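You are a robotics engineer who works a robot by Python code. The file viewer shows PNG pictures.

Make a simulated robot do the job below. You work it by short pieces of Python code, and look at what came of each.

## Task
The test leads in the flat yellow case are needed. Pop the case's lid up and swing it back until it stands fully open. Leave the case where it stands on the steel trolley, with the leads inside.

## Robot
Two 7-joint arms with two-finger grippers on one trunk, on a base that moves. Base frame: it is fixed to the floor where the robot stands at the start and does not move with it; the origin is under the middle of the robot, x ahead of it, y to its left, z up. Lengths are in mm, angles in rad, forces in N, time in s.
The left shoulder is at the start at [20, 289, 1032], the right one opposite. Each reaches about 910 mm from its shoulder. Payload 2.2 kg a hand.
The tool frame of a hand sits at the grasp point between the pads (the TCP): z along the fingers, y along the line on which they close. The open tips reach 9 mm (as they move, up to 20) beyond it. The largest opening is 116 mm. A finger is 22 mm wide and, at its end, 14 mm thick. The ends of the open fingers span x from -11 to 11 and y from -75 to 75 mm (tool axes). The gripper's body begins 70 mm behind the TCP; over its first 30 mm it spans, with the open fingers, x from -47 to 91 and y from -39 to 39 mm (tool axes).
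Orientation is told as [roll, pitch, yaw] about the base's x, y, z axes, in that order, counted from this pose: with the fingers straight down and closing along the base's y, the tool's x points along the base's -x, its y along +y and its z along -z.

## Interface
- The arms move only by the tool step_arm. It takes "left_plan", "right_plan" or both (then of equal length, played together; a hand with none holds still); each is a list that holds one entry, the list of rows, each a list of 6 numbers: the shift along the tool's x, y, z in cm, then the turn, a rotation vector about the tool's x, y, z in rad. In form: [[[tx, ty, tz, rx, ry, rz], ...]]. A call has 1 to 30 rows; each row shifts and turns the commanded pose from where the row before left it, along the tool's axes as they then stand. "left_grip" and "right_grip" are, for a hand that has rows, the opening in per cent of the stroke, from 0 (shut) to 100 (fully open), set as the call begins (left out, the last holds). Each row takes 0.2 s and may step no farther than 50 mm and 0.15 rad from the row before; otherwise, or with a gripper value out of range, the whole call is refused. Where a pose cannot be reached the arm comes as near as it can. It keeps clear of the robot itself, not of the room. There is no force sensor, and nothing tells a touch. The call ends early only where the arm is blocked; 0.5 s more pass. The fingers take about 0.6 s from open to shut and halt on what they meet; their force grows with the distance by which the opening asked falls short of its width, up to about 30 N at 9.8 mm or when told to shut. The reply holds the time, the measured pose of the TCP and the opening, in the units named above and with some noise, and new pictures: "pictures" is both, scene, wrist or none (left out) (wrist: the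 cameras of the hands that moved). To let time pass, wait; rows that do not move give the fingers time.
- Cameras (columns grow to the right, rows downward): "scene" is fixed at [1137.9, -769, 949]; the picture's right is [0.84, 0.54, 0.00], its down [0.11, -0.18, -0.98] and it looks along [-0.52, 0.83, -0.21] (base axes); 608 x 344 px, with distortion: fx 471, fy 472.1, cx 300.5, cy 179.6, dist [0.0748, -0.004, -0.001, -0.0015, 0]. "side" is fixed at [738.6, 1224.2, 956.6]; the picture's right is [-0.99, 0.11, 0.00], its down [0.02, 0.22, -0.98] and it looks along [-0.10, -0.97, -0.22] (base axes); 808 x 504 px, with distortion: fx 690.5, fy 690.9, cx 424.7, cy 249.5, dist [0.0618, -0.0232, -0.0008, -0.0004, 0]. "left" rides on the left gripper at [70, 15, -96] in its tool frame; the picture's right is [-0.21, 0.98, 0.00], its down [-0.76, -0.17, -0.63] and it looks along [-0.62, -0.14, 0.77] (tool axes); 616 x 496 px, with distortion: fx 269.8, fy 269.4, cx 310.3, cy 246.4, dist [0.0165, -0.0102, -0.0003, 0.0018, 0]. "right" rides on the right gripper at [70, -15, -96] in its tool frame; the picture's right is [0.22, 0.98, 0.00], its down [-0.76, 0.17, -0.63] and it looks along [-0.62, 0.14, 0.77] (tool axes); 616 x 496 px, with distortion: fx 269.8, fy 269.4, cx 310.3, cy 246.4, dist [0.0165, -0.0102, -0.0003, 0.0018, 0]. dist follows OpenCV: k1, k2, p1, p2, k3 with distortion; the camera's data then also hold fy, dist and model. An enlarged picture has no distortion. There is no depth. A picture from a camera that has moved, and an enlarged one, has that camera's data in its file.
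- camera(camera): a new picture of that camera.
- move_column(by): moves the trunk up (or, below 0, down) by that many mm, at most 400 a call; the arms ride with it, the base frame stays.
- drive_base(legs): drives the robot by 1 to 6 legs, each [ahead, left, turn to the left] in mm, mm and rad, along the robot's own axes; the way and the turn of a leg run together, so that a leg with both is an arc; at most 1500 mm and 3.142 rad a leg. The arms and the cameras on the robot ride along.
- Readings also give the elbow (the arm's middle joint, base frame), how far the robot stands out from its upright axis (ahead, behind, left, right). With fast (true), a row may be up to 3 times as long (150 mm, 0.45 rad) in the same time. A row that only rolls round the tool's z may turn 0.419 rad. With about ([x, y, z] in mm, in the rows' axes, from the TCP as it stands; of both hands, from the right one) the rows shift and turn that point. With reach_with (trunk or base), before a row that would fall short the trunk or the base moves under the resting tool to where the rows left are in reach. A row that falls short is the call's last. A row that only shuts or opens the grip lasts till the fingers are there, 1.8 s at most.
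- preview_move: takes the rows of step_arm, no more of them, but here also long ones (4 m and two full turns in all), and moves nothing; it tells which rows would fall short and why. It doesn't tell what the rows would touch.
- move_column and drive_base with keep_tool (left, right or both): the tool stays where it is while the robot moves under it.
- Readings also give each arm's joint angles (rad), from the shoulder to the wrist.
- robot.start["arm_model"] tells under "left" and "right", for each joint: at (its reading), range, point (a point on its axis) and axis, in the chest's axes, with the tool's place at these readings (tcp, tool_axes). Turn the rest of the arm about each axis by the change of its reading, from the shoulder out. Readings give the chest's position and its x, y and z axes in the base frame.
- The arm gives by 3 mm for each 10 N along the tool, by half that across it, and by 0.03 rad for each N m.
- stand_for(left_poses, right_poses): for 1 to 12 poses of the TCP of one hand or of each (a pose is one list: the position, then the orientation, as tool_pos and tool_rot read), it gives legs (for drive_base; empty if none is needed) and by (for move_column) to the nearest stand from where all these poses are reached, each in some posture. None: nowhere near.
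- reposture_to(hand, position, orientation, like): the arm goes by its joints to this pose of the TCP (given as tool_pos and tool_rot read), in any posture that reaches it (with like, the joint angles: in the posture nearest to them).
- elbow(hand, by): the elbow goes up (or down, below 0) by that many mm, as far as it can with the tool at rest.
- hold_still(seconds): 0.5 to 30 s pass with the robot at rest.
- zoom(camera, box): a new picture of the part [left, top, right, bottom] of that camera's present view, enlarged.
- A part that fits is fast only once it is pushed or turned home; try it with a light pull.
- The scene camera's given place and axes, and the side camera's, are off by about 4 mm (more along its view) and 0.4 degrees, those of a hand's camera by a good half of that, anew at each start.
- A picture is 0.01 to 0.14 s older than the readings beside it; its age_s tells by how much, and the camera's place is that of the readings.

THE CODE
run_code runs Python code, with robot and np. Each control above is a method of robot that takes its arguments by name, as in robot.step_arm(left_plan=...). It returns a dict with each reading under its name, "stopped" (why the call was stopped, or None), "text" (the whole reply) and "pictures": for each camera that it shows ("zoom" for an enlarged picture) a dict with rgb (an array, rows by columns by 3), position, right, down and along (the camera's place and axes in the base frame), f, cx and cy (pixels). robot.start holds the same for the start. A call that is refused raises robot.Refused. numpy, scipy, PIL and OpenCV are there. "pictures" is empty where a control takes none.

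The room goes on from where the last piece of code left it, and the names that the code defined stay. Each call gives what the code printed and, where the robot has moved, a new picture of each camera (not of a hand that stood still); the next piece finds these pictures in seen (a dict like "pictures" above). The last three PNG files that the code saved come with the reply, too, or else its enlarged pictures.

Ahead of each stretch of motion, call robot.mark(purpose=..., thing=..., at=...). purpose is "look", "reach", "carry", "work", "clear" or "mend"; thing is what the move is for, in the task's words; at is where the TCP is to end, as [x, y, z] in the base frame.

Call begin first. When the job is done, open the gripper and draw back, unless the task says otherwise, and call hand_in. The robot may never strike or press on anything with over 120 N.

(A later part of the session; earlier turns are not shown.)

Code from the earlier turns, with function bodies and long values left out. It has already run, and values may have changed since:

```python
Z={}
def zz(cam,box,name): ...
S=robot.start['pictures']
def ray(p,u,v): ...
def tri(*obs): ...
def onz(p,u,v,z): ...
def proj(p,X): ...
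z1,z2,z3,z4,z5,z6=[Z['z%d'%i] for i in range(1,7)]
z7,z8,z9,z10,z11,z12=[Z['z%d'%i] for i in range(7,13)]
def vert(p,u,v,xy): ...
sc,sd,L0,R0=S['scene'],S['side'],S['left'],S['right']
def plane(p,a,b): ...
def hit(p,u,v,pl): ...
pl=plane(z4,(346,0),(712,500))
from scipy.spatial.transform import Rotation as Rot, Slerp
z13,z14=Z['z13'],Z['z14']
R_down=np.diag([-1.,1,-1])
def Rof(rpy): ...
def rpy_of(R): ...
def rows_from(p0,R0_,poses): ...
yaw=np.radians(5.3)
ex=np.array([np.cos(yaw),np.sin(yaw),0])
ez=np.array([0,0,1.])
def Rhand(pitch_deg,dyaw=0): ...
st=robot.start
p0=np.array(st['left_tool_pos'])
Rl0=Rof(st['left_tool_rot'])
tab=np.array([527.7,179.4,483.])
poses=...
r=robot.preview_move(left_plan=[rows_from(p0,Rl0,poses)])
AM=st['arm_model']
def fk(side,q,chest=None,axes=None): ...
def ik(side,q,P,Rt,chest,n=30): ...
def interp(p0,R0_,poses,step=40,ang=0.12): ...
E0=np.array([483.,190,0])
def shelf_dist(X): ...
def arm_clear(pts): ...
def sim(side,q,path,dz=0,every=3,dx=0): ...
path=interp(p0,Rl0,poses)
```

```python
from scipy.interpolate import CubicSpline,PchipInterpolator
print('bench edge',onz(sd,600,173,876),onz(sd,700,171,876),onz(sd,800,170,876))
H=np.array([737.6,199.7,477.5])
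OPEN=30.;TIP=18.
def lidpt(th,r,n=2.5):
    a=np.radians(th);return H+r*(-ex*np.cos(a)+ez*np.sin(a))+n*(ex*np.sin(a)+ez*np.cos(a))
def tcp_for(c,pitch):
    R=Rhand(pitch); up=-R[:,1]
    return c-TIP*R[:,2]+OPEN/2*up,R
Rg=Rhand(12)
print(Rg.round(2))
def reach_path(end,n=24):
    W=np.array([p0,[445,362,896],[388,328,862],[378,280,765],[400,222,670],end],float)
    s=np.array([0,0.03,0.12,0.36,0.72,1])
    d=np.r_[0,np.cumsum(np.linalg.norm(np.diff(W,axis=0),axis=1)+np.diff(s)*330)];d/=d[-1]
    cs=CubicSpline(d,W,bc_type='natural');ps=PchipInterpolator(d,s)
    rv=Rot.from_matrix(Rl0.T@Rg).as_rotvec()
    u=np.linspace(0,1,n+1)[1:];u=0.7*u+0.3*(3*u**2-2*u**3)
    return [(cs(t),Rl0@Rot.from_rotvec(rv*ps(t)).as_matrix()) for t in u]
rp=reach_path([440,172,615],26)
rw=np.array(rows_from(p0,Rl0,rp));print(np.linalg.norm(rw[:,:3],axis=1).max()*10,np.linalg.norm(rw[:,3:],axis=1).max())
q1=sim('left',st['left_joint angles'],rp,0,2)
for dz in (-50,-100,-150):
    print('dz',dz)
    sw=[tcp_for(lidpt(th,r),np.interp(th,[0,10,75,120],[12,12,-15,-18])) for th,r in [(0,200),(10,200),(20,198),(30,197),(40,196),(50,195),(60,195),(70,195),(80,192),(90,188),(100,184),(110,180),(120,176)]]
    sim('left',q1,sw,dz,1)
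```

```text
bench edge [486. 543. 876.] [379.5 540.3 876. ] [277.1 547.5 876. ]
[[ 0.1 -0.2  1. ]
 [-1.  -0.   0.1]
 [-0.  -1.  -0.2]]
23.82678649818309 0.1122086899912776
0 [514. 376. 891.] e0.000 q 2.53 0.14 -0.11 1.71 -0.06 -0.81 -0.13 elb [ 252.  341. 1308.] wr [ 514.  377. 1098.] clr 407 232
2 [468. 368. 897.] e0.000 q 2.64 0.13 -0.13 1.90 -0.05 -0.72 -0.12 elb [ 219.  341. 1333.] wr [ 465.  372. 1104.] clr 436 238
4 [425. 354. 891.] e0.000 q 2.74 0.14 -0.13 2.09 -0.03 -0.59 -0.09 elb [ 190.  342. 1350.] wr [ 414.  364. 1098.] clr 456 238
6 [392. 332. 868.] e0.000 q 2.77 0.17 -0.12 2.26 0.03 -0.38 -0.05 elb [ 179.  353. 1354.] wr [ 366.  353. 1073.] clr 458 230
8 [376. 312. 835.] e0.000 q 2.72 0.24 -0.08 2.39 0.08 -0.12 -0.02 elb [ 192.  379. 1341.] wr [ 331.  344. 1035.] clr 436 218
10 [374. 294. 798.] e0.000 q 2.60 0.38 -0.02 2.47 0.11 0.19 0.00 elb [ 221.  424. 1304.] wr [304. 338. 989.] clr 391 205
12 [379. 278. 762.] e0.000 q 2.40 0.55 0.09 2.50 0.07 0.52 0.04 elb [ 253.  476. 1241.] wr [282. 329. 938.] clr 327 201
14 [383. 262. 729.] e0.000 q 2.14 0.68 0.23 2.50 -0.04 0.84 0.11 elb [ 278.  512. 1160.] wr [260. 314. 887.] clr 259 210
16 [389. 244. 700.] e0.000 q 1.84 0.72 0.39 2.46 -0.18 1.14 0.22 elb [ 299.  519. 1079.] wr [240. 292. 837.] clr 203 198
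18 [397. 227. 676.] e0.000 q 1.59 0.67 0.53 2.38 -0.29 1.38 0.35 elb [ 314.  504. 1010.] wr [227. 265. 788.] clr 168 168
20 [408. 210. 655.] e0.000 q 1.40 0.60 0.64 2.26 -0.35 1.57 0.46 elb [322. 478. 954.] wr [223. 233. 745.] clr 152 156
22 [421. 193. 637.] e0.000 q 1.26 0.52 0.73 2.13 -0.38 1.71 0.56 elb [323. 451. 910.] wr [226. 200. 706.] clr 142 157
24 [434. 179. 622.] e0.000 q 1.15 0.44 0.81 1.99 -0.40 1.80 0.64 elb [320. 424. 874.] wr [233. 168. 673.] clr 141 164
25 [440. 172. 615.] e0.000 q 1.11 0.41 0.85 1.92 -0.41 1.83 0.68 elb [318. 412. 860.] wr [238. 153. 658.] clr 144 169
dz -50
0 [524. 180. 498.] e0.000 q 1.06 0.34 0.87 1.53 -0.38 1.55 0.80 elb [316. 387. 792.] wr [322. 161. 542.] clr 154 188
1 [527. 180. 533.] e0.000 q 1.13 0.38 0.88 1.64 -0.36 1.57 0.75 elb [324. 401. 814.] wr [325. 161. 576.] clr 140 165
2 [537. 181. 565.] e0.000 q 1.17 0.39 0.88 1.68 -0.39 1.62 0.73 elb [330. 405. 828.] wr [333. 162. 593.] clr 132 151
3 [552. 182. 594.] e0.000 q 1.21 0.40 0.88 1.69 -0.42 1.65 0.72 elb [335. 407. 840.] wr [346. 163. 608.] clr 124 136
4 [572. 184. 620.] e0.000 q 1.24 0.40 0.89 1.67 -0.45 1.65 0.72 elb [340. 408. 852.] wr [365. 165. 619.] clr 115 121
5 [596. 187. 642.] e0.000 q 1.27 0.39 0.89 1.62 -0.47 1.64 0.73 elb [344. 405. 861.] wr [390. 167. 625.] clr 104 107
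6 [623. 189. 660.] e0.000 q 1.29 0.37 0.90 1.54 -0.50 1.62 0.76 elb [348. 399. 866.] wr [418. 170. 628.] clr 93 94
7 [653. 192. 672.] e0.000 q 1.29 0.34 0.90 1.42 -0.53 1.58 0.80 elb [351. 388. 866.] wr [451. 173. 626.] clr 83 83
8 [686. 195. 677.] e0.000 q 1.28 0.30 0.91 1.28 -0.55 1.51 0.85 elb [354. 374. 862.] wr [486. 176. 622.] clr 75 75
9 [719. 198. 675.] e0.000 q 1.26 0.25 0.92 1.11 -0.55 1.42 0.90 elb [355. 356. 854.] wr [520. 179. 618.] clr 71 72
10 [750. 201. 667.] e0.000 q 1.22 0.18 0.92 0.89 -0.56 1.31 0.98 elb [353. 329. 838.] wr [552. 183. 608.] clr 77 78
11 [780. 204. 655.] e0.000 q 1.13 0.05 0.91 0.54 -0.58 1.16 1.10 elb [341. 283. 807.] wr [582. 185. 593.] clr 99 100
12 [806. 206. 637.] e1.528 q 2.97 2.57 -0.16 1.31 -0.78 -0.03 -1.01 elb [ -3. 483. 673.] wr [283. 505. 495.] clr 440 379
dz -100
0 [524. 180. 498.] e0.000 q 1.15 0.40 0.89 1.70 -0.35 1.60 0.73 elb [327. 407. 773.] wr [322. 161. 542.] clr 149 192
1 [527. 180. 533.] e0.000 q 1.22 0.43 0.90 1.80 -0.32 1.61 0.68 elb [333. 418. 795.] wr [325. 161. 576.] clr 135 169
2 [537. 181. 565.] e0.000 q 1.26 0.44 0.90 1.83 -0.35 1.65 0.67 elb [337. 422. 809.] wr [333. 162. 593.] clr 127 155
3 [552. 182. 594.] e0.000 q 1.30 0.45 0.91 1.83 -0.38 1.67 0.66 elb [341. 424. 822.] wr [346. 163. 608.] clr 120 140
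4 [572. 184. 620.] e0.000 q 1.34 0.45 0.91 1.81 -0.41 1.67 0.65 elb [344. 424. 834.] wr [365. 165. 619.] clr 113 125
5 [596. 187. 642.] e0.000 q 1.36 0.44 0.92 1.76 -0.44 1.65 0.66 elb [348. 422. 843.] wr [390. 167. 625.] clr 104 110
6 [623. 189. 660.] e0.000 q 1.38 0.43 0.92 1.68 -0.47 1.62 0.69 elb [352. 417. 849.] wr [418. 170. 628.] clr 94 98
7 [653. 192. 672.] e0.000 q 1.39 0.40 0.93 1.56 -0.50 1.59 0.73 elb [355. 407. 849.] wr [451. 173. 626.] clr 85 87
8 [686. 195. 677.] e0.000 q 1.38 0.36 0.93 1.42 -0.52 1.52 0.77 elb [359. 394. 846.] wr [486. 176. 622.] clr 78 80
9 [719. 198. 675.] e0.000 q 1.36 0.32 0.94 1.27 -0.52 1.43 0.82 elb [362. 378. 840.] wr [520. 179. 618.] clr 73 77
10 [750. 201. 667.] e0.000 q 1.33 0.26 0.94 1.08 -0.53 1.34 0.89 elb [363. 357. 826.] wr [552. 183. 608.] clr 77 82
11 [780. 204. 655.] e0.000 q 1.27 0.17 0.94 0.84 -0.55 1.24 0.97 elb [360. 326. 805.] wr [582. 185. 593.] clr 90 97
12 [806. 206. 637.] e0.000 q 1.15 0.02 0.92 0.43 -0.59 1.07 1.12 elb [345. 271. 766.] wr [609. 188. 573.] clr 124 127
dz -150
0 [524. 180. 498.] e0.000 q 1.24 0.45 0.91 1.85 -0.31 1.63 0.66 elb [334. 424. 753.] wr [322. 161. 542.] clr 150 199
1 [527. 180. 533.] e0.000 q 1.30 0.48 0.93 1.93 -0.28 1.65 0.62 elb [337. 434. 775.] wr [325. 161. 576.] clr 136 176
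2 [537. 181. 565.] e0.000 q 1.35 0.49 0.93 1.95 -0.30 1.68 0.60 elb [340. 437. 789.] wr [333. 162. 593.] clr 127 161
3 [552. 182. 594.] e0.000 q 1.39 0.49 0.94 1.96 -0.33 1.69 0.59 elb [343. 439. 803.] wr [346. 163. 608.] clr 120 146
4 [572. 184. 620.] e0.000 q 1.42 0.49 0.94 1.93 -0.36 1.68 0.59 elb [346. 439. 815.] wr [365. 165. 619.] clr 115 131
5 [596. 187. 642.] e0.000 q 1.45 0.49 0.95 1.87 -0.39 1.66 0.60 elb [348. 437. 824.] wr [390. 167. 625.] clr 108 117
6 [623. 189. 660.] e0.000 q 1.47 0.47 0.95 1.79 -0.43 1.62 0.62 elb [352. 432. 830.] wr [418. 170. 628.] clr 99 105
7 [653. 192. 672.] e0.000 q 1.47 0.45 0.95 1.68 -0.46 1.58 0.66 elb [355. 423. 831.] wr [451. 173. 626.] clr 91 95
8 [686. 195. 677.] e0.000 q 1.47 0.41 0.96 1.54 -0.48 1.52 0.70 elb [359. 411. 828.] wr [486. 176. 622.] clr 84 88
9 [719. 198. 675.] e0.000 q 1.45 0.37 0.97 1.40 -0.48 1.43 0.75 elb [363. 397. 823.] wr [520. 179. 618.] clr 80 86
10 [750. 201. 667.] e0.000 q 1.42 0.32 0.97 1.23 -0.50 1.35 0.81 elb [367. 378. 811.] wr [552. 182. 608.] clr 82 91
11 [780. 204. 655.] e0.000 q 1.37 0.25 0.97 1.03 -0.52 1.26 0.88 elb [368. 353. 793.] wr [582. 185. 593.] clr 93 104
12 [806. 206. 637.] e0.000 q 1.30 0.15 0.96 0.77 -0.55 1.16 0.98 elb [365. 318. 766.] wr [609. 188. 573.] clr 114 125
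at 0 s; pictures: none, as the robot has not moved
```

```python
def reach_path(end,n=24):
    W=np.array([p0,[448,358,896],[392,318,860],[382,265,765],[402,212,685],end],float)
    s=np.array([0,0.03,0.12,0.36,0.68,0.95])
    d=np.r_[0,np.cumsum(np.linalg.norm(np.diff(W,axis=0),axis=1)+np.diff(s)*330)];d/=d[-1]
    cs=CubicSpline(d,W,bc_type='natural');ps=PchipInterpolator(d,s)
    rv=Rot.from_matrix(Rl0.T@Rg).as_rotvec()
    u=np.linspace(0,1,n+1)[1:];u=0.8*u+0.2*(3*u**2-2*u**3)
    return [(cs(t),Rl0@Rot.from_rotvec(rv*ps(t)).as_matrix()) for t in u]
rp=reach_path([445,172,645],21)
rw=rows_from(p0,Rl0,rp);a=np.array(rw);print(np.linalg.norm(a[:,:3],axis=1).max()*10,np.linalg.norm(a[:,3:],axis=1).max())
sim('left',st['left_joint angles'],rp,0,2)
print(robot.preview_move(left_plan=[rw])['text'])
robot.mark(purpose='reach',thing="the case's lid",at=[float(v) for v in rp[-1][0].round()])
r=robot.step_arm(left_plan=[rw[:13]],left_grip=26)
print(r['text']);print(rp[12][0])
```

```text
29.465749047461756 0.12703183295077244
0 [508. 374. 892.] e0.000 q 2.55 0.13 -0.11 1.74 -0.05 -0.79 -0.13 elb [ 248.  340. 1312.] wr [ 507.  375. 1099.] clr 412 233
2 [452. 360. 896.] e0.000 q 2.68 0.13 -0.13 1.97 -0.04 -0.67 -0.10 elb [ 207.  339. 1341.] wr [ 446.  366. 1104.] clr 446 239
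4 [408. 334. 878.] e0.000 q 2.75 0.14 -0.11 2.19 0.01 -0.48 -0.06 elb [ 185.  342. 1353.] wr [ 389.  350. 1085.] clr 458 232
6 [384. 306. 843.] e0.000 q 2.73 0.19 -0.06 2.35 0.08 -0.19 -0.01 elb [ 192.  360. 1345.] wr [ 345.  335. 1045.] clr 442 218
8 [378. 284. 803.] e0.000 q 2.60 0.32 0.01 2.45 0.13 0.15 0.02 elb [ 224.  403. 1312.] wr [313. 325. 996.] clr 397 203
10 [382. 264. 763.] e0.000 q 2.39 0.49 0.13 2.49 0.10 0.52 0.07 elb [ 263.  458. 1245.] wr [287. 314. 941.] clr 327 198
12 [387. 244. 728.] e0.000 q 2.10 0.62 0.28 2.50 -0.01 0.90 0.16 elb [ 295.  493. 1157.] wr [262. 296. 885.] clr 251 207
14 [395. 223. 699.] e0.000 q 1.79 0.64 0.45 2.44 -0.15 1.23 0.29 elb [ 319.  494. 1070.] wr [241. 270. 830.] clr 188 186
16 [408. 204. 676.] e0.000 q 1.55 0.58 0.58 2.34 -0.25 1.48 0.42 elb [333. 473. 999.] wr [232. 237. 780.] clr 154 154
18 [426. 187. 659.] e0.000 q 1.38 0.50 0.69 2.20 -0.30 1.66 0.53 elb [337. 447. 945.] wr [234. 202. 736.] clr 139 145
20 [445. 172. 645.] e0.000 q 1.25 0.43 0.79 2.04 -0.33 1.79 0.64 elb [335. 418. 902.] wr [245. 165. 699.] clr 131 146
every row is in reach
clock: 2.8
left_tool_pos: [380.9, 273.2, 779.2]
left_tool_rot: [-0.395, -0.276, 0.5]
left_gripper_width: 29.3
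left_joint angles: [2.496, 0.41, 0.072, 2.494, 0.122, 0.391, 0.056]
left_elbow: [248.9, 432.1, 1279.1]
right_tool_pos: [539.3, -85.2, 893.4]
right_tool_rot: [-0.003, 0.001, 0.001]
right_gripper_width: 114.4
right_joint angles: [2.403, -0.145, 0.41, 1.48, -0.215, -0.937, 0.529]
right_elbow: [281.4, -223.6, 1278.0]
left joints allow a turn about the tool's z of: [2.793, -4.189]
trunk travel left (down, up): [-175.0, 315.0]
robot x, y, heading: [1.8, 0.1, -0.003]
stands out: [597.0, 275.0, 502.0, 354.0]
chest position: [4.1, 0.7, 1030.3]
chest axes: [[1.0, 0.0, -0.0038], [0.0, 1.0, 0.0001], [0.0038, -0.0001, 1.0]]
stopped in row 12 (left hand): the arm was blocked; the commanded pose is now the measured one
[387.2 243.8 728.1]
at 3 s; pictures: scene, left, side
```

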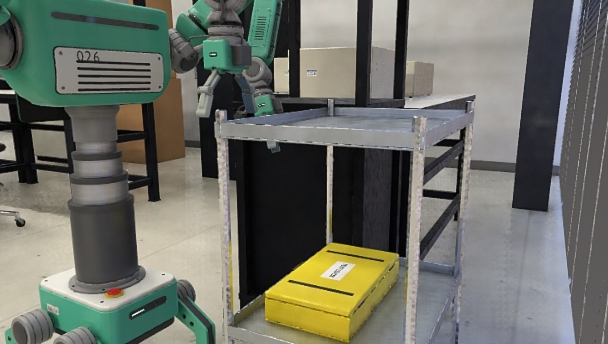

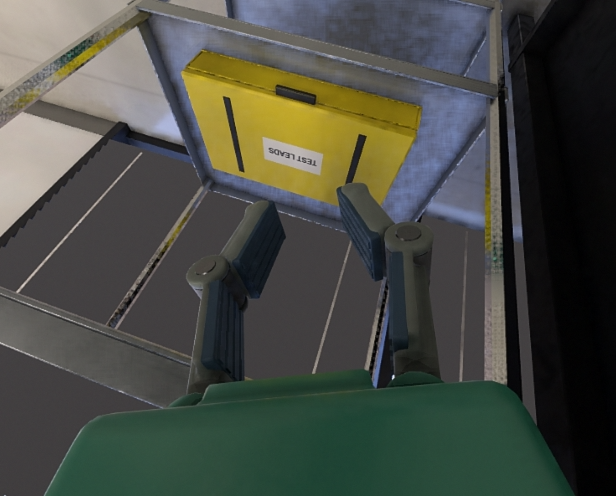

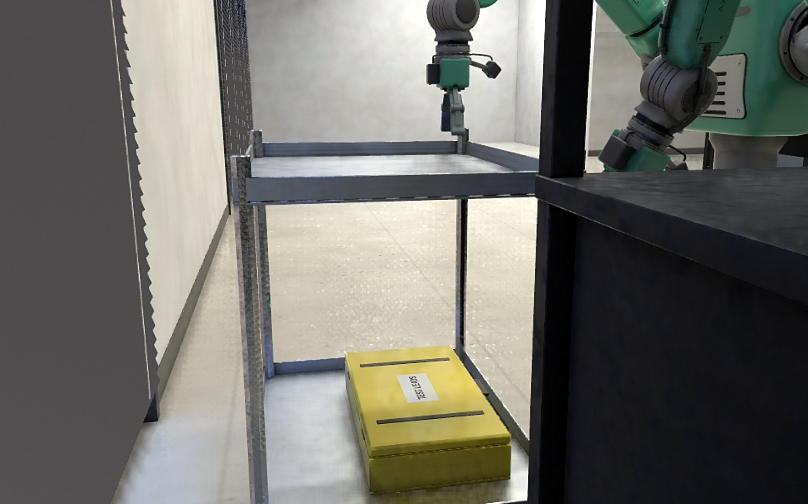

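```python
zz('scene',[190,0,430,135],'z15')
zz('side',[520,0,808,260],'z16')
zz('left',[420,0,616,496],'z17')
for i in range(8,14):
    print(i,rp[i][0])
```

```text
z15 (346, 608, 3) {'position': array([1137.9, -769. ,  949. ]), 'right': array([0.8, 0.5, 0. ]), 'down': array([ 0.1, -0.2, -1. ]), 'along': array([-0.5,  0.8, -0.2]), 'f': 1199.7, 'cx': 279.7, 'cy': 454.0, 'age_s': 0.109}
z16 (507, 808, 3) {'position': array([ 738.6, 1224.2,  956.6]), 'right': array([-1. ,  0.1,  0. ]), 'down': array([ 0. ,  0.2, -1. ]), 'along': array([-0.1, -1. , -0.2]), 'f': 1358.1, 'cx': -12.0, 'cy': 485.8, 'age_s': 0.104}
z17 (500, 616, 3) {'position': array([279. , 272.9, 839.8]), 'right': array([-0.2,  0.9, -0.3]), 'down': array([0.4, 0.3, 0.8]), 'along': array([ 0.9, -0. , -0.5]), 'f': 269.7, 'cx': 295.0, 'cy': 248.1, 'age_s': 0.095}
8 [378.3 283.9 803.2]
9 [379.8 273.9 782.9]
10 [382.2 264.1 763.3]
11 [384.6 254.  745. ]
12 [387.2 243.8 728.1]
13 [390.5 233.5 712.8]
at 3 s; pictures: z15.png, z16.png, z17.png
```

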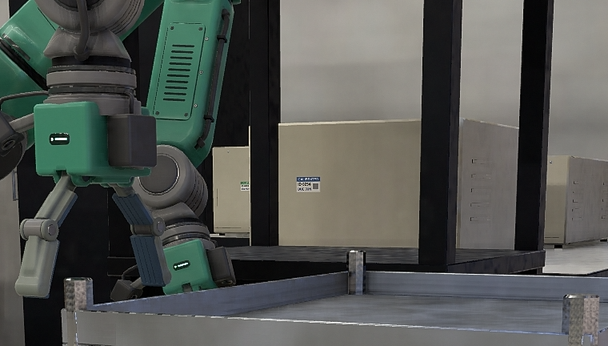

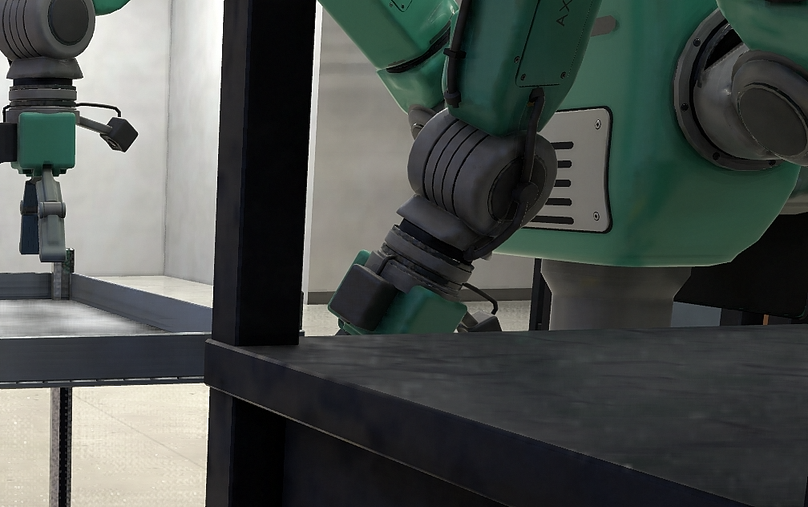

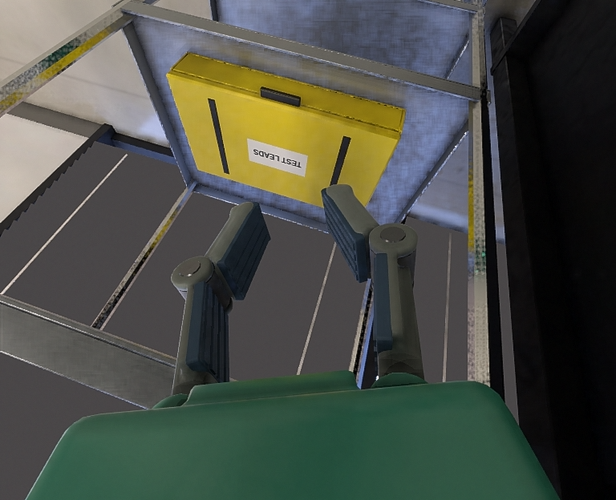

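```python
cur=r
pl=np.array(cur['left_tool_pos']);Rl=Rof(cur['left_tool_rot']);ql=cur['left_joint angles']
ch0=np.array(cur['chest position'])
print(fk('left',ql,ch0,cur['chest axes'])[0],pl)
def hand_pts(P,Q):
    c=[[x,y,z] for x in (-75,50) for y in (-39,39) for z in (-70,-130)]+[[110,15,-110],[0,0,20]]
    return P+np.array(c)@Q.T
def sim2(q,path,ch,verbose=0):
    out=[]
    for i,(P,Q) in enumerate(path):
        q,e=ik('left',q,P,Q,ch)
        p,R,pts,_=fk('left',q,ch)
        c=min(arm_clear(pts));h=shelf_dist(hand_pts(P,Q)).min()
        out.append([pts[3][1],q[3],abs(q[5]),-c,-h,e])
        if verbose and (i%verbose==0 or i==len(path)-1): print(i,P.round(),'e%.3f'%e,'q',' '.join('%.2f'%a for a in q),'elb',pts[3].round(),'wr',pts[5].round(),'clr %.0f hand %.0f'%(c,h))
    return q,np.array(out).max(0)
def Rpr(pitch,roll):  # roll 0: camera on the right, -90: camera below
    return Rhand(pitch)@Rot.from_euler('z',roll,degrees=True).as_matrix()
print('now',Rl.round(2), Rpr(60,-60).round(2),Rpr(60,60).round(2),sep='\n')
def smooth_path(P,Rs,n):
    P=np.array(P,float);rots=Rot.from_matrix(np.array(Rs))
    rv=(rots[0].inv()*rots).as_rotvec()
    d=np.r_[0,np.cumsum(np.linalg.norm(np.diff(P,axis=0),axis=1)+170*np.linalg.norm(np.diff(rv,axis=0),axis=1))];d/=d[-1]
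    cs=CubicSpline(d,np.c_[P,rv],bc_type='natural')
    u=np.linspace(0,1,n+1)[1:];u=0.75*u+0.25*(3*u**2-2*u**3)
    return [(cs(t)[:3],(rots[0]*Rot.from_rotvec(cs(t)[3:])).as_matrix()) for t in u]
sw=[tcp_for(lidpt(th,rr),np.interp(th,[0,10,75,120],[12,12,-15,-18])) for th,rr in [(0,200),(10,200),(20,198),(30,197),(40,196),(50,195),(60,195),(70,195),(80,192),(90,188),(100,184),(110,180),(120,176)]]
np.set_printoptions(precision=2)
for dx,dy in ((0,0),(0,-80),(-20,-100),(0,-120)):
  for roll in (20,40,60):
    sh=np.array([dx,dy,0])
    end=np.array([455,172,640])
    mid=(pl+sh+end)/2+[8,0,0]
    pa=smooth_path([pl+sh,mid,end],[Rl,Rpr(48,roll),Rpr(20,0)],14)
    q,m=sim2(ql,pa,ch0+sh)
    pb=[(P-[0,0,k],Q) for k,(P,Q) in zip((0,),pa[-1:])]
    q2,m2=sim2(q,interp(end-[0,0,130],Rpr(20,0),sw[:1])+sw,ch0+sh-[0,0,130])
    print(dx,dy,roll,m,m2)
```

```text
[378.8 271.6 782.9] [380.9 273.2 779.2]
now
[[-0.8 -0.3  0.4]
 [-0.5  0.9 -0.2]
 [-0.3 -0.4 -0.9]]
[[ 0.8 -0.3  0.5]
 [-0.4 -0.9  0.1]
 [ 0.4 -0.2 -0.9]]
[[-0.7 -0.5  0.5]
 [-0.6  0.8  0.1]
 [-0.4 -0.2 -0.9]]
0 0 20 [ 426.78    2.48    1.77 -115.84  -41.3     0.  ] [ 333.09    1.92    1.77  -35.2  -138.18    0.  ]
0 0 40 [ 419.48    2.48    1.77 -115.74  -39.64    0.  ] [ 338.48    1.92    1.77  -36.13 -138.18    0.  ]
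0 0 60 [ 408.73    2.48    1.77 -115.73  -38.43    0.  ] [ 339.65    1.92    1.77  -36.34 -138.18    0.  ]
0 -80 20 [ 354.55    2.48    1.71 -130.67  -47.45    0.  ] [ 339.12    1.98    1.7   -44.71 -138.18    0.  ]
0 -80 40 [ 344.46    2.48    1.7  -132.07  -44.75    0.  ] [ 345.66    1.98    1.69  -46.68 -138.18    0.  ]
0 -80 60 [ 346.53    2.48    1.7  -132.14  -43.01    0.  ] [ 348.26    1.98    1.69  -47.52 -138.18    0.  ]
-20 -100 20 [ 348.35    2.48    1.62 -149.95  -64.69    0.  ] [ 337.94    1.94    1.62  -62.06 -138.18    0.  ]
-20 -100 40 [ 344.94    2.48    1.62 -151.67  -58.17    0.  ] [ 344.13    1.94    1.61  -63.94 -138.18    0.  ]
-20 -100 60 [ 347.88    2.48    1.61 -152.08  -54.65    0.  ] [ 346.98    1.94    1.61  -64.87 -138.18    0.  ]
0 -120 20 [ 346.85    2.48    1.65 -144.45  -50.57    0.  ] [ 340.74    1.99    1.64  -53.49 -138.18    0.  ]
0 -120 40 [ 346.89    2.48    1.64 -146.62  -47.03    0.  ] [ 346.89    1.99    1.63  -55.71 -138.18    0.  ]
0 -120 60 [ 349.62    2.48    1.64 -146.05  -45.31    0.  ] [ 349.56    1.99    1.63  -56.74 -138.18    0.  ]
at 3 s; pictures: none, as the robot has not moved
```

```python
for dx,dy,dz in ((0,-100,-140),(-30,-100,-140),(-30,-100,-160),(-40,-110,-160),(-50,-110,-160)):
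  for pit,roll in ((48,20),(48,-10),(40,0),(55,-30)):
    sh=np.array([dx,dy,0])
    end=np.array([450,172,510-dz])
    mid=(pl+sh+end)/2+[0,0,0]
    pa=smooth_path([pl+sh,mid,end],[Rl,Rpr(pit,roll),Rpr(16,0)],14)
    q,m=sim2(ql,pa,ch0+sh)
    q2,m2=sim2(q,interp(end+[0,0,dz],Rpr(16,0),sw[:1])+sw,ch0+sh+[0,0,dz])
    print(dx,dy,dz,pit,roll,m,m2,q2[3].round(2))
```

```text
0 -100 -140 48 20 [ 350.37    2.49    1.77 -138.66  -52.72    0.  ] [ 340.86    2.      1.69  -49.08 -138.18    0.  ] 0.79
0 -100 -140 48 -10 [ 396.54    2.49    1.78 -135.33  -52.7     0.  ] [ 326.31    2.      1.7   -45.   -138.18    0.  ] 0.79
0 -100 -140 40 0 [ 396.15    2.51    1.76 -139.93  -54.71    0.02] [ 345.6     2.      1.68  -50.6  -138.18    0.  ] 0.79
0 -100 -140 55 -30 [ 410.18    2.48    1.8  -130.86  -51.47    0.  ] [ 297.91    2.      1.72  -39.39 -138.18    0.  ] 0.79
-30 -100 -140 48 20 [ 348.7     2.48    1.68 -158.55  -78.58    0.  ] [ 337.35    1.93    1.6   -69.04 -138.18    0.  ] 0.44
-30 -100 -140 48 -10 [ 393.66    2.48    1.69 -155.44  -81.44    0.  ] [ 324.05    1.93    1.61  -65.73 -138.18    0.  ] 0.44
-30 -100 -140 40 0 [ 394.49    2.51    1.67 -159.87  -83.51    0.  ] [ 342.12    1.93    1.6   -70.4  -138.18    0.  ] 0.44
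-30 -100 -140 55 -30 [ 406.1     2.48    1.7  -151.25  -80.16    0.  ] [ 297.47    1.93    1.63  -60.72 -138.18    0.  ] 0.44
-30 -100 -160 48 20 [ 348.85    2.48    1.68 -160.99  -78.58    0.  ] [ 339.88    1.99    1.61  -70.   -138.18    0.  ] 0.59
-30 -100 -160 48 -10 [ 392.23    2.49    1.69 -158.66  -81.49    0.  ] [ 325.89    1.99    1.62  -66.57 -138.18    0.  ] 0.59
-30 -100 -160 40 0 [ 393.49    2.51    1.68 -162.02  -83.58    0.  ] [ 344.91    1.99    1.6   -71.42 -138.18    0.  ] 0.59
-30 -100 -160 55 -30 [ 404.56    2.48    1.71 -155.96  -78.47    0.  ] [ 298.17    1.99    1.63  -61.52 -138.18    0.  ] 0.59
-40 -110 -160 48 20 [ 346.57    2.48    1.64 -171.07  -86.95    0.  ] [ 338.43    1.96    1.57  -78.91 -138.18    0.  ] 0.44
-40 -110 -160 48 -10 [ 384.77    2.48    1.65 -168.52  -91.83    0.  ] [ 325.05    1.96    1.58  -75.42 -138.18    0.  ] 0.44
-40 -110 -160 40 0 [ 386.49    2.51    1.64 -172.04  -94.08    0.  ] [ 342.65    1.96    1.56  -80.12 -138.18    0.  ] 0.44
-40 -110 -160 55 -30 [ 396.41    2.48    1.67 -165.32  -83.4     0.  ] [ 298.79    1.96    1.59  -70.15 -138.18    0.  ] 0.44
-50 -110 -160 48 20 [ 345.81    2.48    1.61 -177.63  -93.99    0.  ] [ 336.71    1.94    1.54  -85.58 -138.18    0.01] 0.24
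-50 -110 -160 48 -10 [ 383.75    2.48    1.62 -175.23 -101.      0.  ] [ 323.76    1.94    1.55  -82.27 -138.18    0.01] 0.25
-50 -110 -160 40 0 [ 385.89    2.5     1.61 -178.58 -103.67    0.  ] [ 340.95    1.94    1.53  -86.8  -138.18    0.01] 0.24
-50 -110 -160 55 -30 [ 394.93    2.48    1.64 -172.19  -87.6     0.  ] [ 298.1     1.94    1.56  -77.26 -138.18    0.01] 0.25
at 3 s; pictures: none, as the robot has not moved
```

```python
qr=cur['right_joint angles'];pr=np.array(cur['right_tool_pos']);Rr=Rof(cur['right_tool_rot'])
q=qr
for sh in ([-17,-50,0],[-35,-100,0],[-35,-100,-75],[-35,-100,-150]):
    q,e=ik('right',q,pr,Rr,ch0+sh);print(q,e,fk('right',q,ch0+sh)[2][3])
robot.mark(purpose='mend',thing="room for the elbow on the way to the case's lid",at=[346,173,779])
r=robot.drive_base(legs=[[-35,-100,0]],keep_tool='right')
print(r['text'])
```

```text
[ 2.32 -0.24  0.43  1.28 -0.19 -1.03  0.56] 1.1885686558954718e-06 [ 279.49 -241.47 1248.29]
[ 2.22 -0.33  0.44  1.05 -0.18 -1.14  0.6 ] 3.465945149645892e-06 [ 272.89 -258.5  1213.18]
[ 2.29 -0.32  0.47  0.96 -0.16 -1.3   0.58] 5.043495797460792e-06 [ 259.18 -262.74 1160.98]
[ 2.32 -0.32  0.48  0.79 -0.15 -1.5   0.56] 1.589568270258114e-05 [ 252.05 -261.36 1094.39]
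clock: 5.5
left_tool_pos: [345.3, 171.3, 779.8]
left_tool_rot: [-0.396, -0.273, 0.503]
left_gripper_width: 29.3
left_joint angles: [2.498, 0.408, 0.073, 2.496, 0.124, 0.389, 0.058]
left_elbow: [211.5, 332.9, 1283.1]
right_tool_pos: [539.2, -83.9, 893.1]
right_tool_rot: [-0.001, 0.004, 0.004]
right_gripper_width: 114.4
right_joint angles: [2.239, -0.332, 0.436, 1.08, -0.168, -1.129, 0.593]
right_elbow: [269.2, -258.0, 1219.4]
trunk travel left (down, up): [-175.0, 315.0]
robot x, y, heading: [-32.8, -103.9, 0.005]
stands out: [630.0, 305.0, 503.0, 360.0]
chest position: [-28.5, -101.0, 1031.0]
chest axes: [[1.0, 0.0033, -0.0042], [-0.0033, 1.0, -0.0014], [0.0042, 0.0014, 1.0]]
at 6 s; pictures: scene, left, side
```

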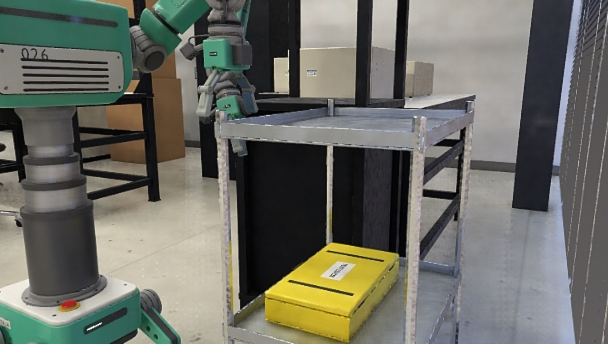

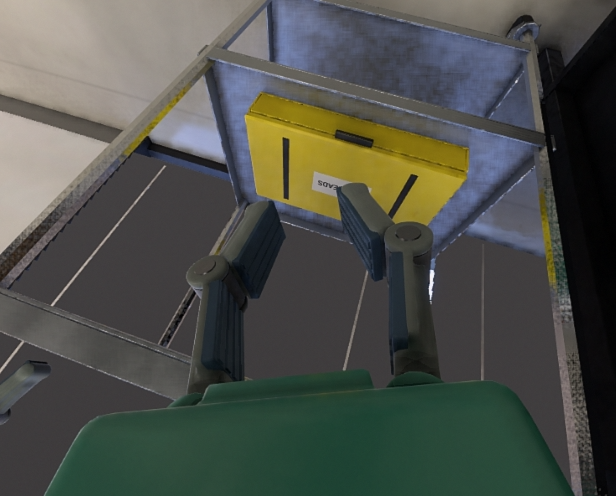

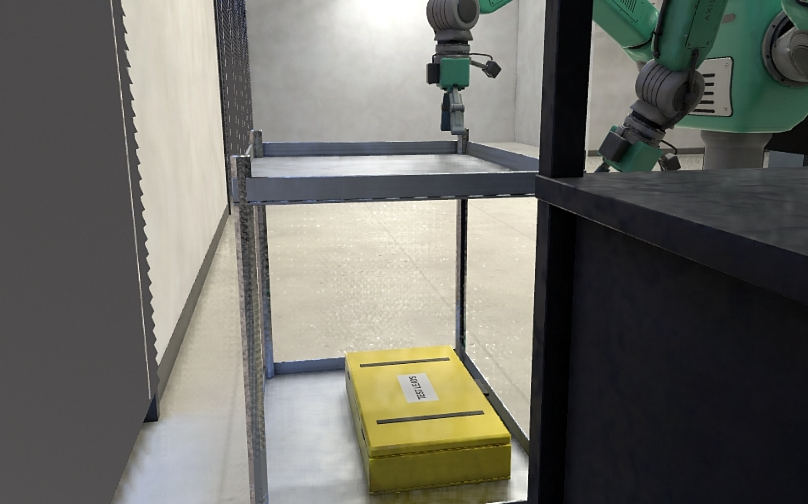

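```python
cur=r
pl=np.array(cur['left_tool_pos']);Rl=Rof(cur['left_tool_rot']);ql=cur['left_joint angles'];ch0=np.array(cur['chest position'])
LV=[seen['left']]
dz=-150
end=np.array([452,172,515-dz])
for off,pit,roll in (([10,0,8],46,20),([15,0,10],40,20),([20,0,12],36,20),([20,0,12],36,35),([25,0,15],32,35)):
    mid=(pl+end)/2+off
    pa=smooth_path([pl,mid,end],[Rl,Rpr(pit,roll),Rpr(14,0)],14)
    q,m=sim2(ql,pa,ch0)
    q2,m2=sim2(q,interp(end+[0,0,dz],Rpr(14,0),sw[:1])+sw,ch0+[0,0,dz])
    print(off,pit,roll,m,m2,q2[3].round(2))
mid=(pl+end)/2+[15,0,10]
pa=smooth_path([pl,mid,end],[Rl,Rpr(42,22),Rpr(14,0)],14)
q,m=sim2(ql,pa,ch0,1)
q2,m2=sim2(q,sw,ch0+[0,0,dz],1)
rw=rows_from(pl,Rl,pa);a=np.array(rw);print(np.linalg.norm(a[:,:3],axis=1).max()*10,np.linalg.norm(a[:,3:],axis=1).max())
print(robot.preview_move(left_plan=[rw])['text'])
```

```text
[10, 0, 8] 46 20 [ 347.11    2.49    1.7  -160.95  -76.85    0.  ] [ 336.96    1.95    1.61  -71.2  -138.18    0.  ] 0.48
[15, 0, 10] 40 20 [ 352.09    2.5     1.7  -162.59  -80.87    0.  ] [ 343.59    1.95    1.61  -73.07 -138.18    0.  ] 0.48
[20, 0, 12] 36 20 [ 355.24    2.5     1.69 -163.79  -82.11    0.  ] [ 347.95    1.95    1.6   -74.41 -138.18    0.  ] 0.48
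[20, 0, 12] 36 35 [ 347.57    2.5     1.69 -164.52  -77.95    0.  ] [ 350.46    1.95    1.6   -75.22 -138.18    0.  ] 0.48
[25, 0, 15] 32 35 [ 351.15    2.5     1.69 -165.61  -80.05    0.  ] [ 353.95    1.95    1.6   -76.4  -138.18    0.  ] 0.48
0 [353. 171. 776.] e0.000 q 2.45 0.42 0.10 2.49 0.16 0.48 0.10 elb [ 222.  332. 1270.] wr [260. 210. 957.] clr 239 hand 86
1 [361. 171. 772.] e0.000 q 2.41 0.43 0.13 2.49 0.21 0.58 0.16 elb [ 232.  333. 1259.] wr [258. 203. 949.] clr 237 hand 82
2 [370. 171. 767.] e0.000 q 2.36 0.43 0.17 2.48 0.25 0.68 0.22 elb [ 243.  334. 1247.] wr [258. 194. 940.] clr 236 hand 80
3 [380. 171. 761.] e0.000 q 2.30 0.44 0.22 2.47 0.29 0.80 0.29 elb [ 254.  335. 1231.] wr [258. 185. 929.] clr 233 hand 78
4 [389. 172. 755.] e0.000 q 2.24 0.45 0.27 2.45 0.31 0.91 0.36 elb [ 266.  337. 1213.] wr [259. 176. 916.] clr 230 hand 77
5 [399. 172. 747.] e0.000 q 2.16 0.46 0.32 2.43 0.32 1.02 0.44 elb [ 277.  339. 1192.] wr [260. 167. 902.] clr 227 hand 78
6 [408. 172. 739.] e0.000 q 2.08 0.47 0.36 2.40 0.29 1.13 0.51 elb [ 288.  342. 1168.] wr [260. 161. 885.] clr 222 hand 79
7 [416. 172. 729.] e0.000 q 2.00 0.48 0.39 2.37 0.24 1.23 0.59 elb [ 297.  345. 1143.] wr [260. 156. 865.] clr 215 hand 81
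8 [424. 172. 719.] e0.000 q 1.92 0.49 0.41 2.34 0.17 1.33 0.67 elb [ 304.  347. 1115.] wr [258. 154. 842.] clr 207 hand 87
9 [431. 172. 708.] e0.000 q 1.83 0.50 0.43 2.30 0.08 1.42 0.74 elb [ 309.  348. 1088.] wr [255. 154. 817.] clr 197 hand 95
10 [437. 172. 696.] e0.000 q 1.74 0.50 0.44 2.24 -0.02 1.51 0.81 elb [ 313.  348. 1061.] wr [253. 154. 791.] clr 186 hand 106
11 [442. 172. 685.] e0.000 q 1.67 0.49 0.45 2.19 -0.10 1.58 0.88 elb [ 315.  346. 1035.] wr [251. 154. 764.] clr 175 hand 119
12 [448. 172. 675.] e0.000 q 1.59 0.48 0.46 2.13 -0.18 1.64 0.94 elb [ 316.  342. 1011.] wr [251. 154. 739.] clr 167 hand 133
13 [452. 172. 665.] e0.000 q 1.53 0.47 0.47 2.06 -0.24 1.70 0.99 elb [316. 338. 990.] wr [251. 153. 715.] clr 162 hand 146
0 [524. 180. 498.] e0.000 q 1.51 0.44 0.50 1.82 -0.23 1.52 1.03 elb [320. 327. 835.] wr [322. 161. 542.] clr 147 hand 282
1 [527. 180. 533.] e0.000 q 1.60 0.47 0.50 1.91 -0.20 1.51 1.00 elb [319. 337. 864.] wr [325. 161. 576.] clr 143 hand 248
2 [537. 181. 565.] e0.000 q 1.65 0.48 0.50 1.93 -0.22 1.55 0.99 elb [318. 340. 879.] wr [333. 162. 593.] clr 139 hand 221
3 [552. 182. 594.] e0.000 q 1.69 0.48 0.50 1.92 -0.24 1.57 0.98 elb [317. 342. 893.] wr [346. 163. 608.] clr 132 hand 196
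4 [572. 184. 620.] e0.000 q 1.72 0.48 0.50 1.89 -0.27 1.57 0.98 elb [317. 341. 903.] wr [365. 165. 619.] clr 123 hand 175
5 [596. 187. 642.] e0.000 q 1.73 0.47 0.51 1.83 -0.29 1.56 0.99 elb [318. 338. 908.] wr [390. 167. 625.] clr 114 hand 159
6 [623. 189. 660.] e0.000 q 1.73 0.45 0.52 1.73 -0.31 1.54 1.01 elb [321. 331. 908.] wr [418. 170. 628.] clr 103 hand 146
7 [653. 192. 672.] e0.000 q 1.71 0.43 0.53 1.61 -0.33 1.52 1.04 elb [325. 322. 901.] wr [451. 173. 626.] clr 91 hand 139
8 [686. 195. 677.] e0.000 q 1.67 0.39 0.55 1.46 -0.34 1.46 1.08 elb [330. 310. 890.] wr [486. 176. 622.] clr 80 hand 138
9 [719. 198. 675.] e0.000 q 1.63 0.35 0.56 1.30 -0.34 1.37 1.12 elb [335. 296. 875.] wr [520. 180. 618.] clr 73 hand 141
10 [750. 201. 667.] e0.000 q 1.56 0.30 0.57 1.11 -0.35 1.28 1.16 elb [339. 277. 852.] wr [552. 183. 608.] clr 74 hand 149
11 [780. 204. 655.] e0.000 q 1.46 0.23 0.58 0.86 -0.36 1.17 1.23 elb [340. 254. 817.] wr [582. 185. 593.] clr 90 hand 163
12 [806. 206. 637.] e0.000 q 1.30 0.13 0.57 0.48 -0.38 1.01 1.33 elb [330. 216. 761.] wr [609. 188. 573.] clr 130 hand 181
13.165943062344072 0.12211804385485332
every row is in reach
at 6 s; pictures: scene, side
```

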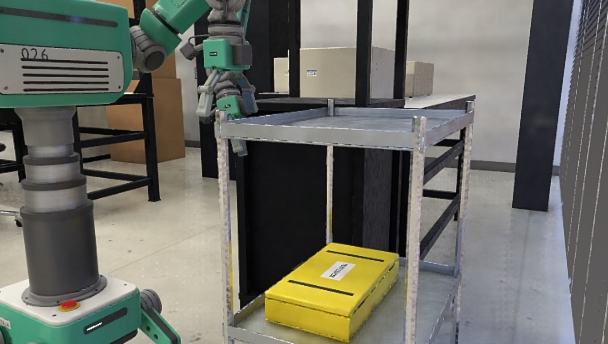

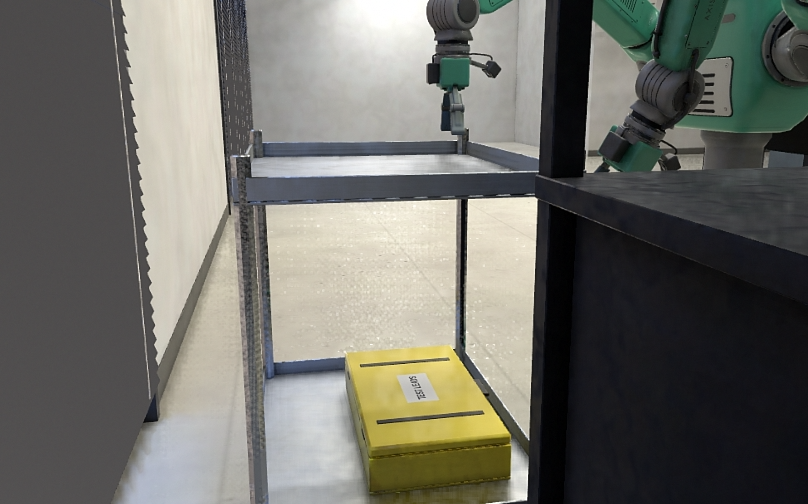

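```python
robot.mark(purpose='reach',thing="the case's lid",at=[452,172,515])
r=robot.step_arm(left_plan=[rw])
print(r['text'])
```

```text
clock: 9.3
left_tool_pos: [452.2, 172.6, 666.0]
left_tool_rot: [-1.323, -0.003, 1.663]
left_gripper_width: 29.3
left_joint angles: [1.545, 0.459, 0.463, 2.077, -0.223, 1.707, 0.993]
left_elbow: [315.5, 336.2, 991.8]
right_tool_pos: [539.3, -83.9, 893.3]
right_tool_rot: [-0.001, 0.003, 0.004]
right_gripper_width: 114.4
right_joint angles: [2.241, -0.328, 0.436, 1.087, -0.168, -1.126, 0.593]
right_elbow: [267.7, -263.0, 1222.0]
left joints allow a turn about the tool's z of: [4.887, -3.316]
trunk travel left (down, up): [-175.0, 315.0]
robot x, y, heading: [-32.6, -103.7, 0.005]
stands out: [629.0, 305.0, 516.0, 359.0]
chest position: [-30.5, -98.8, 1031.1]
chest axes: [[1.0, 0.0032, -0.0044], [-0.0032, 1.0, -0.0022], [0.0044, 0.0022, 1.0]]
at 9 s; pictures: scene, left, side
```

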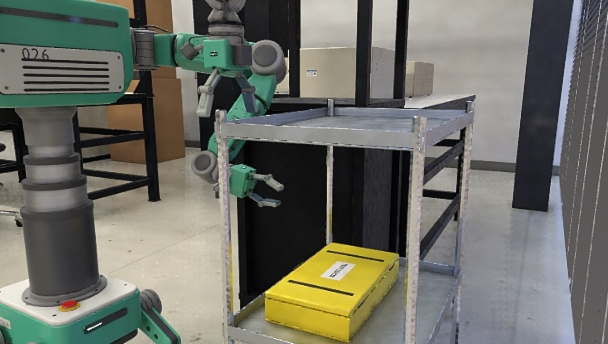

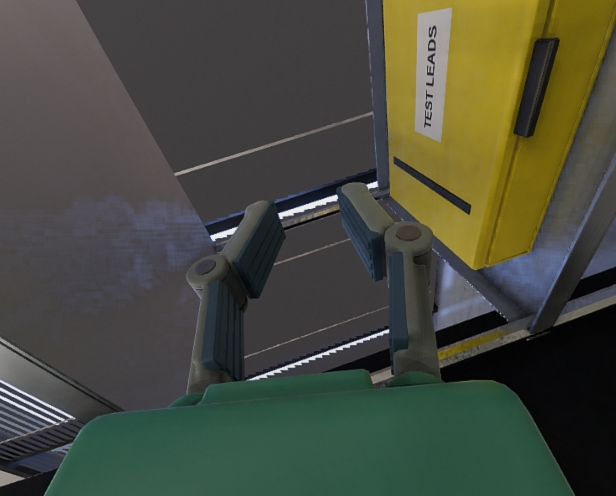

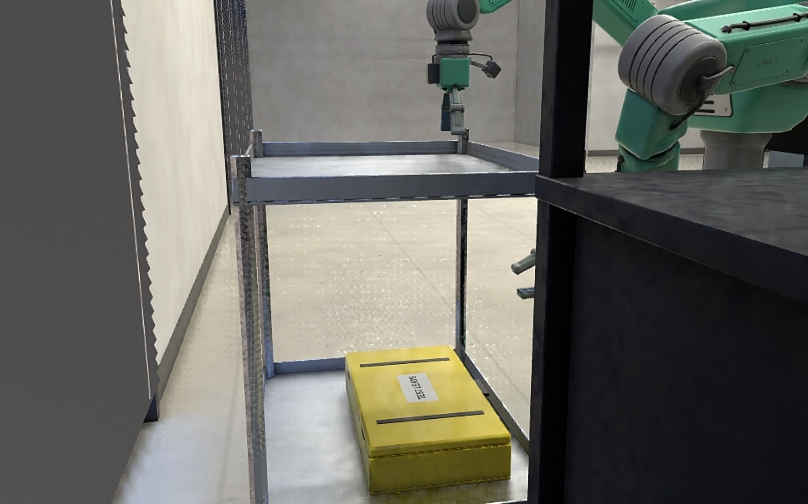

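```python
cur=r
LV.append(seen['left'])
zz('scene',[215,150,300,220],'z18')
zz('side',[490,235,560,315],'z19')
zz('left',[470,10,616,160],'z20')
```

```text
z18 (346, 608, 3) {'position': array([1137.9, -769. ,  949. ]), 'right': array([0.84, 0.54, 0.  ]), 'down': array([ 0.11, -0.18, -0.98]), 'along': array([-0.52,  0.83, -0.21]), 'f': 2331.1, 'cx': 515.9, 'cy': 146.1, 'age_s': 0.096}
z19 (507, 808, 3) {'position': array([ 738.6, 1224.2,  956.6]), 'right': array([-0.99,  0.11,  0.  ]), 'down': array([ 0.02,  0.22, -0.98]), 'along': array([-0.1 , -0.97, -0.22]), 'f': 4378.0, 'cx': -231.0, 'cy': 91.7, 'age_s': 0.091}
z20 (500, 616, 3) {'position': array([362. ,  94.8, 673.7]), 'right': array([-0.26,  0.19, -0.95]), 'down': array([-0.64,  0.7 ,  0.32]), 'along': array([ 0.72,  0.69, -0.06]), 'f': 887.7, 'cx': -440.1, 'cy': 782.0, 'age_s': 0.115}
at 9 s; pictures: z18.png, z19.png, z20.png
```

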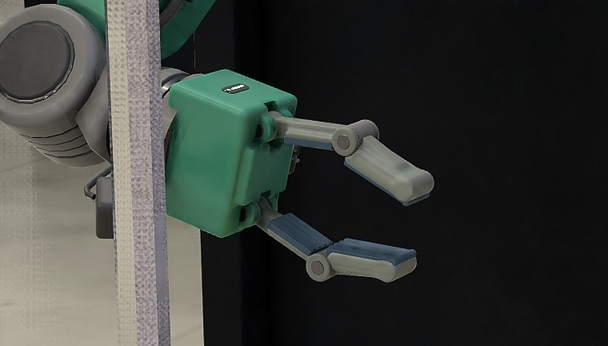

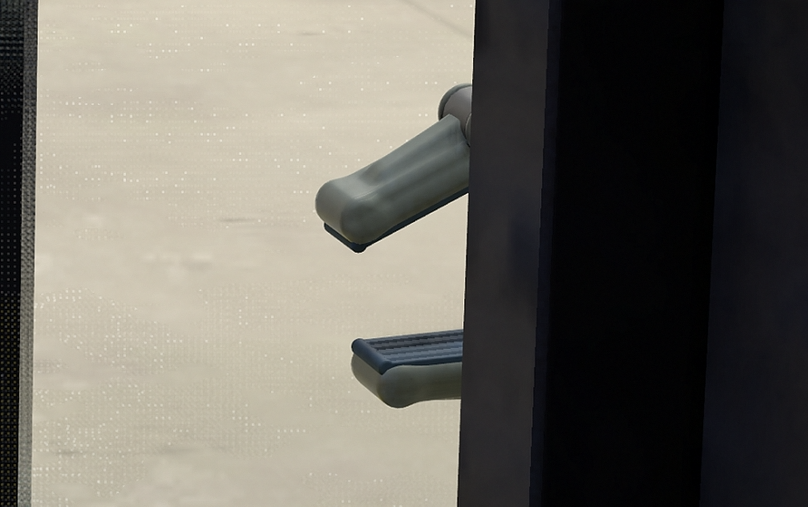

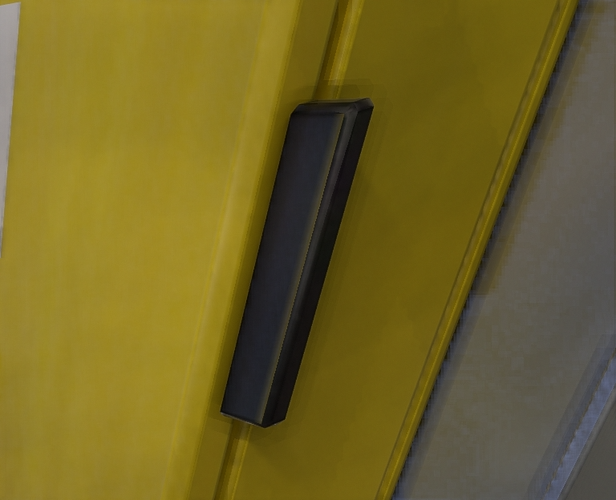

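```python
np.set_printoptions(precision=1)
pl=np.array(cur['left_tool_pos']);Rl=Rof(cur['left_tool_rot'])
z18,z19,z20=Z['z18'],Z['z19'],Z['z20']
def tl(X): return Rl.T@(X-pl)
def ontool(p,u,v,x): return tl(hit(p,u,v,(pl+x*Rl[:,0],Rl[:,0])))
print('side cam (near side x=-11)')
for n,(u,v) in dict(lowpadtip=(381,368),lowpad_back=(462,355),lowbottom=(398,407),lowbottom2=(460,398),uppadtip=(359,252),uptop=(350,200),upknuck=(470,120)).items(): print(n,ontool(z19,u,v,-11))
print('far side',ontool(z19,353,340,11),ontool(z19,325,228,11))
print('scene cam (near side x=+11)')
for n,(u,v) in dict(lowpadtip=(395,260),lowpadback=(331,250),lowknuckle=(319,267),lowknucklebot=(319,282),lowbot=(388,282),uppadtip=(407,205),upknuckle=(346,141),bodybot=(222,237)).items(): print(n,ontool(z18,u,v,11))
print('tri low pad tip +x',[tl(tri((z18,395,260),(z19,353,340))[0])], 'low pad tip -x',tl(tri((z18,416,250),(z19,381,368))[0]))
l1=LV[-1]
print('wrist: knuckles',ontool(l1,408,233,13),ontool(l1,206,267,13))
print('wrist: pad tips',ontool(l1,337,188,10),ontool(l1,274,201,10),'pad back',ontool(l1,381,236,10))
print('tab R top tip',tri((z20,345,113),(z4,394,138),(z5,216,168)),'L',tri((z20,263,425),(z4,467,240),(z5,291,113)))
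print('tab from wrist only',tri((z20,345,113),(LV[0],336,134)),tri((z20,263,425),(LV[0],372,143)))
for z in (485,): print(onz(z20,345,113,z),onz(z20,263,425,z),onz(z20,292,114,z),onz(z20,221,412,z))
```

```text
side cam (near side x=-11)
lowpadtip [-11.   16.7  25.1]
lowpad_back [-11.   19.8   3.8]
lowbottom [-11.   28.1  23. ]
lowbottom2 [-11.   30.8   6.7]
uppadtip [-11.  -14.6  24.2]
uptop [-11.  -28.5  23.5]
upknuck [-11.  -39.4 -11.1]
far side [11.  15.5 24.8] [ 11.  -15.7  25.5]
scene cam (near side x=+11)
lowpadtip [11.  14.7 23.3]
lowpadback [ 11.   23.3 -13.7]
lowknuckle [ 11.   34.8 -18.5]
lowknucklebot [ 11.   42.6 -16.7]
lowbot [11.  27.5 22.1]
uppadtip [ 11.  -15.7  23.2]
upknuckle [ 11.  -35.7 -18.2]
bodybot [ 11.   40.7 -78.7]
tri low pad tip +x [array([11.3, 15.1, 24.1])] low pad tip -x [-11.   15.6  24.1]
wrist: knuckles [ 13.   35.4 -27. ] [ 13.  -33.7 -26.9]
wrist: pad tips [10.  15.8 17.9] [ 10.  -14.5  17.4] pad back [ 10.   27.8 -22.5]
tab R top tip (array([528.8, 150.5, 484.3]), array([2.9, 2.5, 1.8])) L (array([523.3, 209. , 484.6]), array([3.3, 2.6, 1.6]))
tab from wrist only (array([528. , 150.2, 483.9]), array([2., 2.])) (array([518.7, 206.5, 487.4]), array([1.6, 1.6]))
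[524.5 149.7 485. ] [518.7 207.5 485. ] [535.6 150.7 485. ] [530.2 208.4 485. ]
at 9 s; pictures: none, as the robot has not moved
```

```python
robot.mark(purpose='reach',thing="the case's lid",at=[452,172,516])
r=robot.move_column(by=-150,keep_tool='right')
print(r['text'])
```

```text
clock: 11.1
left_tool_pos: [453.2, 172.3, 599.3]
left_tool_rot: [-1.323, -0.003, 1.663]
left_gripper_width: 29.3
left_joint angles: [1.539, 0.457, 0.464, 2.072, -0.225, 1.705, 0.993]
left_elbow: [313.4, 336.5, 928.9]
right_tool_pos: [539.0, -83.5, 893.2]
right_tool_rot: [-0.001, 0.003, 0.004]
right_gripper_width: 114.4
right_joint angles: [2.311, -0.316, 0.461, 1.014, -0.148, -1.262, 0.579]
right_elbow: [258.3, -263.7, 1175.5]
right hand out of reach, approached as far as the arm can: row 1
trunk travel left (down, up): [-108.0, 382.0]
robot x, y, heading: [-32.6, -103.7, 0.005]
stands out: [628.0, 305.0, 516.0, 359.0]
chest position: [-30.7, -98.8, 965.4]
chest axes: [[1.0, 0.0032, -0.0045], [-0.0032, 1.0, -0.0022], [0.0045, 0.0022, 1.0]]
at 11 s; pictures: scene, left, side
```

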